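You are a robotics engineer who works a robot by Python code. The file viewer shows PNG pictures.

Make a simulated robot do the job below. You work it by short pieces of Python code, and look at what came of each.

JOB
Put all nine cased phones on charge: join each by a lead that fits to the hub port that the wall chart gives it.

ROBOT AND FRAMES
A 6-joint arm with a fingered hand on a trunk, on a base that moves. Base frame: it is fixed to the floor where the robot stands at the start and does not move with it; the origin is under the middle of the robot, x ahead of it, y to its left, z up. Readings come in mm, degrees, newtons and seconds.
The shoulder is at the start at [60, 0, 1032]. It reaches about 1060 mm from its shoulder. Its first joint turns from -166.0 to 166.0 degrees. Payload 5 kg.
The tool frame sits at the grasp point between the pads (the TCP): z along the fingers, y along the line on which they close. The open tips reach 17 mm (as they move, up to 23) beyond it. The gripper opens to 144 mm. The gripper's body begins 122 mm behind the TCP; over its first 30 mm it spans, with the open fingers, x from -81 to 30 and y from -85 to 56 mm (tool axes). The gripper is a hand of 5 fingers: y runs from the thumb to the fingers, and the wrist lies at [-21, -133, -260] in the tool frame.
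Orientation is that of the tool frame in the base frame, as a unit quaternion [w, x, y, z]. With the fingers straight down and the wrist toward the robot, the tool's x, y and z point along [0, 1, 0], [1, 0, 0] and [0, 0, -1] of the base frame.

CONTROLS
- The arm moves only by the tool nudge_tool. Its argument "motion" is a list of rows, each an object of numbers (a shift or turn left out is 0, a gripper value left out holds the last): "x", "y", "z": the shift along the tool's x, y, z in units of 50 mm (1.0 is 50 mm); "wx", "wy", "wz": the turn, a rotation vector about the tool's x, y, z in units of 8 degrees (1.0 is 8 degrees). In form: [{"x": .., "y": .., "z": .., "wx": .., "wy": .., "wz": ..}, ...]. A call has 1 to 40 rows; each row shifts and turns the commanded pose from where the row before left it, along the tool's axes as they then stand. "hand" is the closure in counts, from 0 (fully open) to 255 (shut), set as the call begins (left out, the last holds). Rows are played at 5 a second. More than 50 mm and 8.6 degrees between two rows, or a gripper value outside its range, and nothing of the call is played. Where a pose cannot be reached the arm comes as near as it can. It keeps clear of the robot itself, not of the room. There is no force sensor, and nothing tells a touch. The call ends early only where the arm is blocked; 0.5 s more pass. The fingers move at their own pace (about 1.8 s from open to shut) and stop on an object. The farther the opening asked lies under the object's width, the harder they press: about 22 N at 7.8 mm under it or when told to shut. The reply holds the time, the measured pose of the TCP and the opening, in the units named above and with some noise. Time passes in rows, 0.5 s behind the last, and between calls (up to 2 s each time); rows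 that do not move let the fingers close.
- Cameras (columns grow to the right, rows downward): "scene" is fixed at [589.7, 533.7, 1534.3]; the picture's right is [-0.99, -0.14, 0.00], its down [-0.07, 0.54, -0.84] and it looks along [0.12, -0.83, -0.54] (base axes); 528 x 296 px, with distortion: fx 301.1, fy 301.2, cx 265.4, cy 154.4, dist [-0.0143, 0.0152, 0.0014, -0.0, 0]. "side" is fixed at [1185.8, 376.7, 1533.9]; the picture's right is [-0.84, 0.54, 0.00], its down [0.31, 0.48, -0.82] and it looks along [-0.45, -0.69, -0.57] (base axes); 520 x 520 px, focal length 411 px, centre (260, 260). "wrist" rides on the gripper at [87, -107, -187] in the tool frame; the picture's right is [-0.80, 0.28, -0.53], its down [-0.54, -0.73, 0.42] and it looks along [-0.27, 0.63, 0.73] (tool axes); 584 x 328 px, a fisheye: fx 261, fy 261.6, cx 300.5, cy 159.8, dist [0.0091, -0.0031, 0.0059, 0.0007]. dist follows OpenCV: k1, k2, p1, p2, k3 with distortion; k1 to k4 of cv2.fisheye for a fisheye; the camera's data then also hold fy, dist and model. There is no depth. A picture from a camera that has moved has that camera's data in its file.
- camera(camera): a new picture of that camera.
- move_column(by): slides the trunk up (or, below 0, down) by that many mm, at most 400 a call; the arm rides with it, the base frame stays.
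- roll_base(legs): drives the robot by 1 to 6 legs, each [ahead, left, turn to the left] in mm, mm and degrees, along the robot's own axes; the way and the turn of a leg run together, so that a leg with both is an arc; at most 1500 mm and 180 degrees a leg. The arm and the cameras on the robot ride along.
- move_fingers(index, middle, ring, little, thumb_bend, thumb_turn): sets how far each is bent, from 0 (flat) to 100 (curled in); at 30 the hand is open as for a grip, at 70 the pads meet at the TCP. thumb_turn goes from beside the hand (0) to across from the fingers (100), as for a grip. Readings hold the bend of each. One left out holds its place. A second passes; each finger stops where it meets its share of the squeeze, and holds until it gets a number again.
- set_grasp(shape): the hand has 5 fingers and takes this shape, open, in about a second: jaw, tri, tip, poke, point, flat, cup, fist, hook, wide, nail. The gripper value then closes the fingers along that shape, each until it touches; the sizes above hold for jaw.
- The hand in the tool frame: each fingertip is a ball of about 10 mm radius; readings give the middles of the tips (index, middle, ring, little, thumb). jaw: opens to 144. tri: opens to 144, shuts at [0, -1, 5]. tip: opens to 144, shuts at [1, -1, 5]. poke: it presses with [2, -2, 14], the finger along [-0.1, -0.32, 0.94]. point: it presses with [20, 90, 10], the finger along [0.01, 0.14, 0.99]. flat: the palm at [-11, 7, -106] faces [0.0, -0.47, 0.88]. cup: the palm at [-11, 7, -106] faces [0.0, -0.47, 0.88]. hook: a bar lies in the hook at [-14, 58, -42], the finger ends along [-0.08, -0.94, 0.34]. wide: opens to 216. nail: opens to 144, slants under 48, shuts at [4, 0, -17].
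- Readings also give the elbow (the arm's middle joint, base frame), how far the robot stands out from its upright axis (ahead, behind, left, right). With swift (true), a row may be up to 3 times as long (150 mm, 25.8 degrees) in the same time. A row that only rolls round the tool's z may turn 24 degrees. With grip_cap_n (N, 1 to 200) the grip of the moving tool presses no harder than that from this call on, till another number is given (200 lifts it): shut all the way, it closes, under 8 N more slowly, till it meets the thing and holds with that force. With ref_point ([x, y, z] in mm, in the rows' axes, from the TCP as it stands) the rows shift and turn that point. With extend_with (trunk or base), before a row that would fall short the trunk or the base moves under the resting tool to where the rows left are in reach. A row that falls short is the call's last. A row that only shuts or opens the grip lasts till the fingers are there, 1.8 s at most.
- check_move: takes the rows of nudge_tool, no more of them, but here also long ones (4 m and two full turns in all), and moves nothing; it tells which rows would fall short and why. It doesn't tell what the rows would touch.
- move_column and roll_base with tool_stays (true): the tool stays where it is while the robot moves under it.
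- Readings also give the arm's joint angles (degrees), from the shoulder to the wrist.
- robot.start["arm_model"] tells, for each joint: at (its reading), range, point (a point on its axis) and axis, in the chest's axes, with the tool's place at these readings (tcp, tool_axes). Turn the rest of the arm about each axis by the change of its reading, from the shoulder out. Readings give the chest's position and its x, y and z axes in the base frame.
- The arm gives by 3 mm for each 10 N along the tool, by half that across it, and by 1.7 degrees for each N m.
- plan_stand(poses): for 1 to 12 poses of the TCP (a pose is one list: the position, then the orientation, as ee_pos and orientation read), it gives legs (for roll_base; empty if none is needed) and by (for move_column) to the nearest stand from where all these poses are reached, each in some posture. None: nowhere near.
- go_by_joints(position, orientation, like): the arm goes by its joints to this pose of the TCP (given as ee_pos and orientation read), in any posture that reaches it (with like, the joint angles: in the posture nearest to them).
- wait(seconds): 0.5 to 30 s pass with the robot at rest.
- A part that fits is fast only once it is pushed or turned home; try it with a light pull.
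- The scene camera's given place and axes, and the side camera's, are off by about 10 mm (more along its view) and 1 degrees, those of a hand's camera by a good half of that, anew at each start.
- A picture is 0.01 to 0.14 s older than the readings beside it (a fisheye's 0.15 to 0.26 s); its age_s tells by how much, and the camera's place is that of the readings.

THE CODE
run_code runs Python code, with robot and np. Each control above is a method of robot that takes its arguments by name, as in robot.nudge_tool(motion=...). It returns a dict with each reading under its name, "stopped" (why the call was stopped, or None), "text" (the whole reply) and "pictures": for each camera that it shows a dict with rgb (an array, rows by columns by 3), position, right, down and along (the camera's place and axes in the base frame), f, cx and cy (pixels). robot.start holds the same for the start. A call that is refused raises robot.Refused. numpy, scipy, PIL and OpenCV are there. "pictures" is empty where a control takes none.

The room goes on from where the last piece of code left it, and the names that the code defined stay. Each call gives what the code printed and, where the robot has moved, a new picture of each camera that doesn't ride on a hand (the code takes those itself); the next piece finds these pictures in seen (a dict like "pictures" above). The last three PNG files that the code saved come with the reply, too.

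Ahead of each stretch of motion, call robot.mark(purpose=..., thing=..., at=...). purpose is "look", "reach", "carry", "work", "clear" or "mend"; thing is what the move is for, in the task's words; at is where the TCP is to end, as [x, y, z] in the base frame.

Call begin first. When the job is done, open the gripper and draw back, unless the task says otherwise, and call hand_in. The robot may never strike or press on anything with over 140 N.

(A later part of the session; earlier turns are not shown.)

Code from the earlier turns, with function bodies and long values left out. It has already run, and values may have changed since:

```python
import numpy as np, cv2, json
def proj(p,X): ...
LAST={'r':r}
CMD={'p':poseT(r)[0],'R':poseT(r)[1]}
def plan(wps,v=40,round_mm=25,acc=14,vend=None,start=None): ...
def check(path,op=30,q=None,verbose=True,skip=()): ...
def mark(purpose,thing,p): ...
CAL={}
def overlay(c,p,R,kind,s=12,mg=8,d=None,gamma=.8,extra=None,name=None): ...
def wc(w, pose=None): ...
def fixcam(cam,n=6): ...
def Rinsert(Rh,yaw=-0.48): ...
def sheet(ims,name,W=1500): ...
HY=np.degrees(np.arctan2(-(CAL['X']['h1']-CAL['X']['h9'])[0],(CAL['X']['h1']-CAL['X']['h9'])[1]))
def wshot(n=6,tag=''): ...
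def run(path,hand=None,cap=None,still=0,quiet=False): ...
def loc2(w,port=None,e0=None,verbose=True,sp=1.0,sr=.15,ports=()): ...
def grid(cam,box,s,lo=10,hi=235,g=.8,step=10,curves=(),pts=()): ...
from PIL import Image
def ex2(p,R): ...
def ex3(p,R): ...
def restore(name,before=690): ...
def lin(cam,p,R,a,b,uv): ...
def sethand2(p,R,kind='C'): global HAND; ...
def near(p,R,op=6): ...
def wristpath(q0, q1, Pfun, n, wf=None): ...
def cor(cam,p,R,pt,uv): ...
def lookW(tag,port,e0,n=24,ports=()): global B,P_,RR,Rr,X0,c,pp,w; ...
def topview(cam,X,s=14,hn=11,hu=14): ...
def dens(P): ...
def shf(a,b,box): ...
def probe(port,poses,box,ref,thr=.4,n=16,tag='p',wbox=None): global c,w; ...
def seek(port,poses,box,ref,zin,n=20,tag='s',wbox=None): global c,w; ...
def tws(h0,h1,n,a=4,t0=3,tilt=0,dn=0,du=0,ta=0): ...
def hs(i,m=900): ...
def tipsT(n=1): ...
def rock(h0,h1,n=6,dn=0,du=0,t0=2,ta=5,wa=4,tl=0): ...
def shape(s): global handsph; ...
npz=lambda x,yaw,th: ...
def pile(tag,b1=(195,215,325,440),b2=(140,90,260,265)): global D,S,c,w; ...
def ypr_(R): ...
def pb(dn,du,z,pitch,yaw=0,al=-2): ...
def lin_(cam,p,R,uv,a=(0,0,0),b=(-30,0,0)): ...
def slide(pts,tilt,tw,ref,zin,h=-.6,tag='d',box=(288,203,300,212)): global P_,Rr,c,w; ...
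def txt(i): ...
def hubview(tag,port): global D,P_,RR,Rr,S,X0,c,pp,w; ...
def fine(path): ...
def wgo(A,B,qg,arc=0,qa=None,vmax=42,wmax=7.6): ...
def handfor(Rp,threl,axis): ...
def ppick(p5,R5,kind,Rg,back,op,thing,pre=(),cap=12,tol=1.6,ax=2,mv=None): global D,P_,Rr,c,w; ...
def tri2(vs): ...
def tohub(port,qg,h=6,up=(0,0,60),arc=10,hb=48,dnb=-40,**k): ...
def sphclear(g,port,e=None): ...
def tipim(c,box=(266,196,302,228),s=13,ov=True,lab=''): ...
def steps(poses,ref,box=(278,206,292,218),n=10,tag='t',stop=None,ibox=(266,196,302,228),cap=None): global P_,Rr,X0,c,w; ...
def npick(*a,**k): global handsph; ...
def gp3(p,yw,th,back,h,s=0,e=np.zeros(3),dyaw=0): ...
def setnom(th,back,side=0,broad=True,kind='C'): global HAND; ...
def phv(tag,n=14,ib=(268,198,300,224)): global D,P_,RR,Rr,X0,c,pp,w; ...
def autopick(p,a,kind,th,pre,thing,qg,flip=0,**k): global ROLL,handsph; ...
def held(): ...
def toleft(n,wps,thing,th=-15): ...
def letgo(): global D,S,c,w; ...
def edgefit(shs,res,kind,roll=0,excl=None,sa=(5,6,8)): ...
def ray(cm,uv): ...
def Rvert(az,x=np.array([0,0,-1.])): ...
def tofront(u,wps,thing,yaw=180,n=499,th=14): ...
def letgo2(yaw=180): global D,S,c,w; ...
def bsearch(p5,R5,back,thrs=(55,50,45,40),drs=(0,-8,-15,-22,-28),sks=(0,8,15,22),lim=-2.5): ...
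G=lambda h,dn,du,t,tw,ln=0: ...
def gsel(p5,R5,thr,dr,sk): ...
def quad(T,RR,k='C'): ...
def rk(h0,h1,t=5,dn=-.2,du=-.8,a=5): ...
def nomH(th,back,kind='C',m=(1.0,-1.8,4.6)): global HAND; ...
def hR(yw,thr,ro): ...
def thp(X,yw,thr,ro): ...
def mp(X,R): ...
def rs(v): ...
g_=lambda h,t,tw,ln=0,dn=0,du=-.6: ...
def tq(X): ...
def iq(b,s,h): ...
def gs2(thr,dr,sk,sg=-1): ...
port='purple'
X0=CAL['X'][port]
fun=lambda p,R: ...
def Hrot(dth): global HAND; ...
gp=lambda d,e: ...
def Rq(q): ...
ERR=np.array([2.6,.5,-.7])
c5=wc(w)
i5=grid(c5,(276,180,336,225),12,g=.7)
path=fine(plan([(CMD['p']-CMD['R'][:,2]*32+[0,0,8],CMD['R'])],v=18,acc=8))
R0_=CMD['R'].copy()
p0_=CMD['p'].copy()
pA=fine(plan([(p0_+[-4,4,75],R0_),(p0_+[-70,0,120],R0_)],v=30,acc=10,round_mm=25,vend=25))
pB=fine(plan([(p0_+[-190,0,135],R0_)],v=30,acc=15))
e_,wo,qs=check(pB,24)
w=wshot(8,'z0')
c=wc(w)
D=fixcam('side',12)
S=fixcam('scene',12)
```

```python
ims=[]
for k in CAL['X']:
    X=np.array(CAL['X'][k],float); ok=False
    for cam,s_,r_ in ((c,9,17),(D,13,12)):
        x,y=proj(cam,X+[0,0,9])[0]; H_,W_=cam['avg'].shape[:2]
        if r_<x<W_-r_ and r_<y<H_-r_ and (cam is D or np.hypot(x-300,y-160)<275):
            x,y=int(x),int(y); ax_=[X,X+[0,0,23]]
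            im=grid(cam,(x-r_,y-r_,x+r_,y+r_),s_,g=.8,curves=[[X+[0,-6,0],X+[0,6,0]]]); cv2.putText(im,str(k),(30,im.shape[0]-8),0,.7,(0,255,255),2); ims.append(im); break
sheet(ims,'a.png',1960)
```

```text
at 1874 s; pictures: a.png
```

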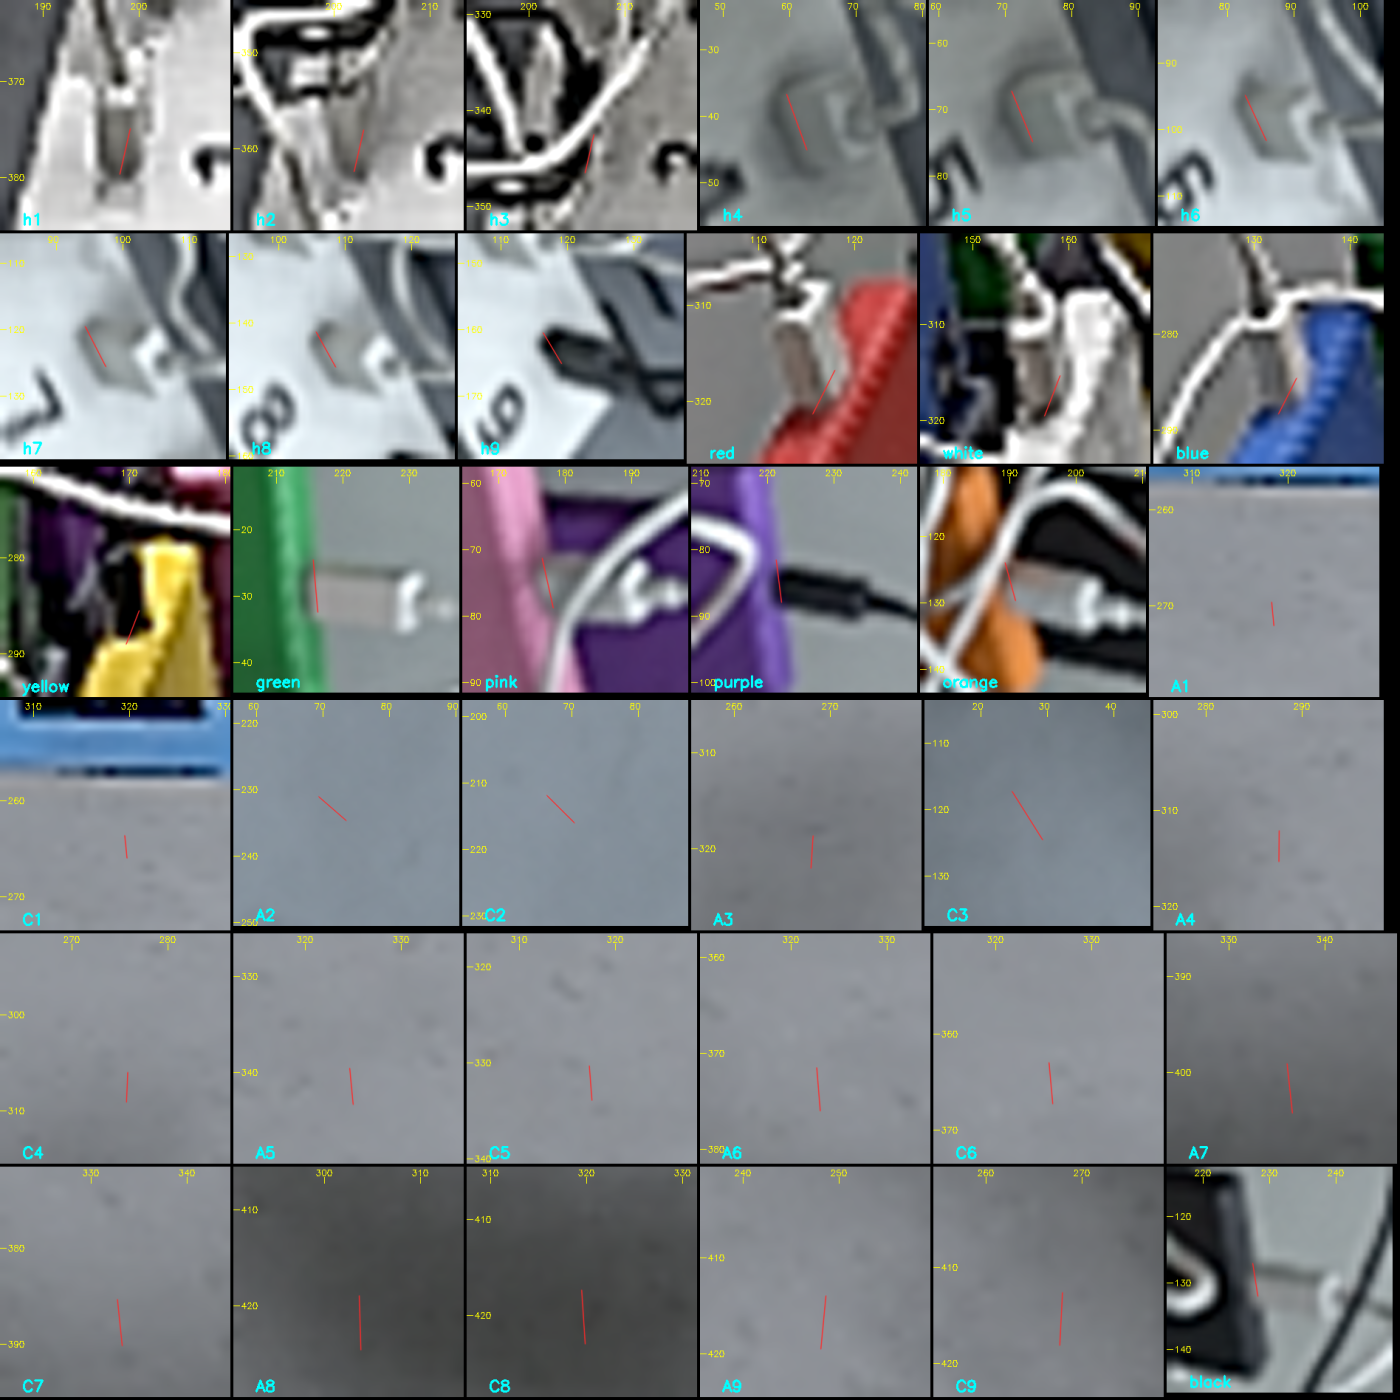

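Request:
hand_in()

```text
Handed in.
```

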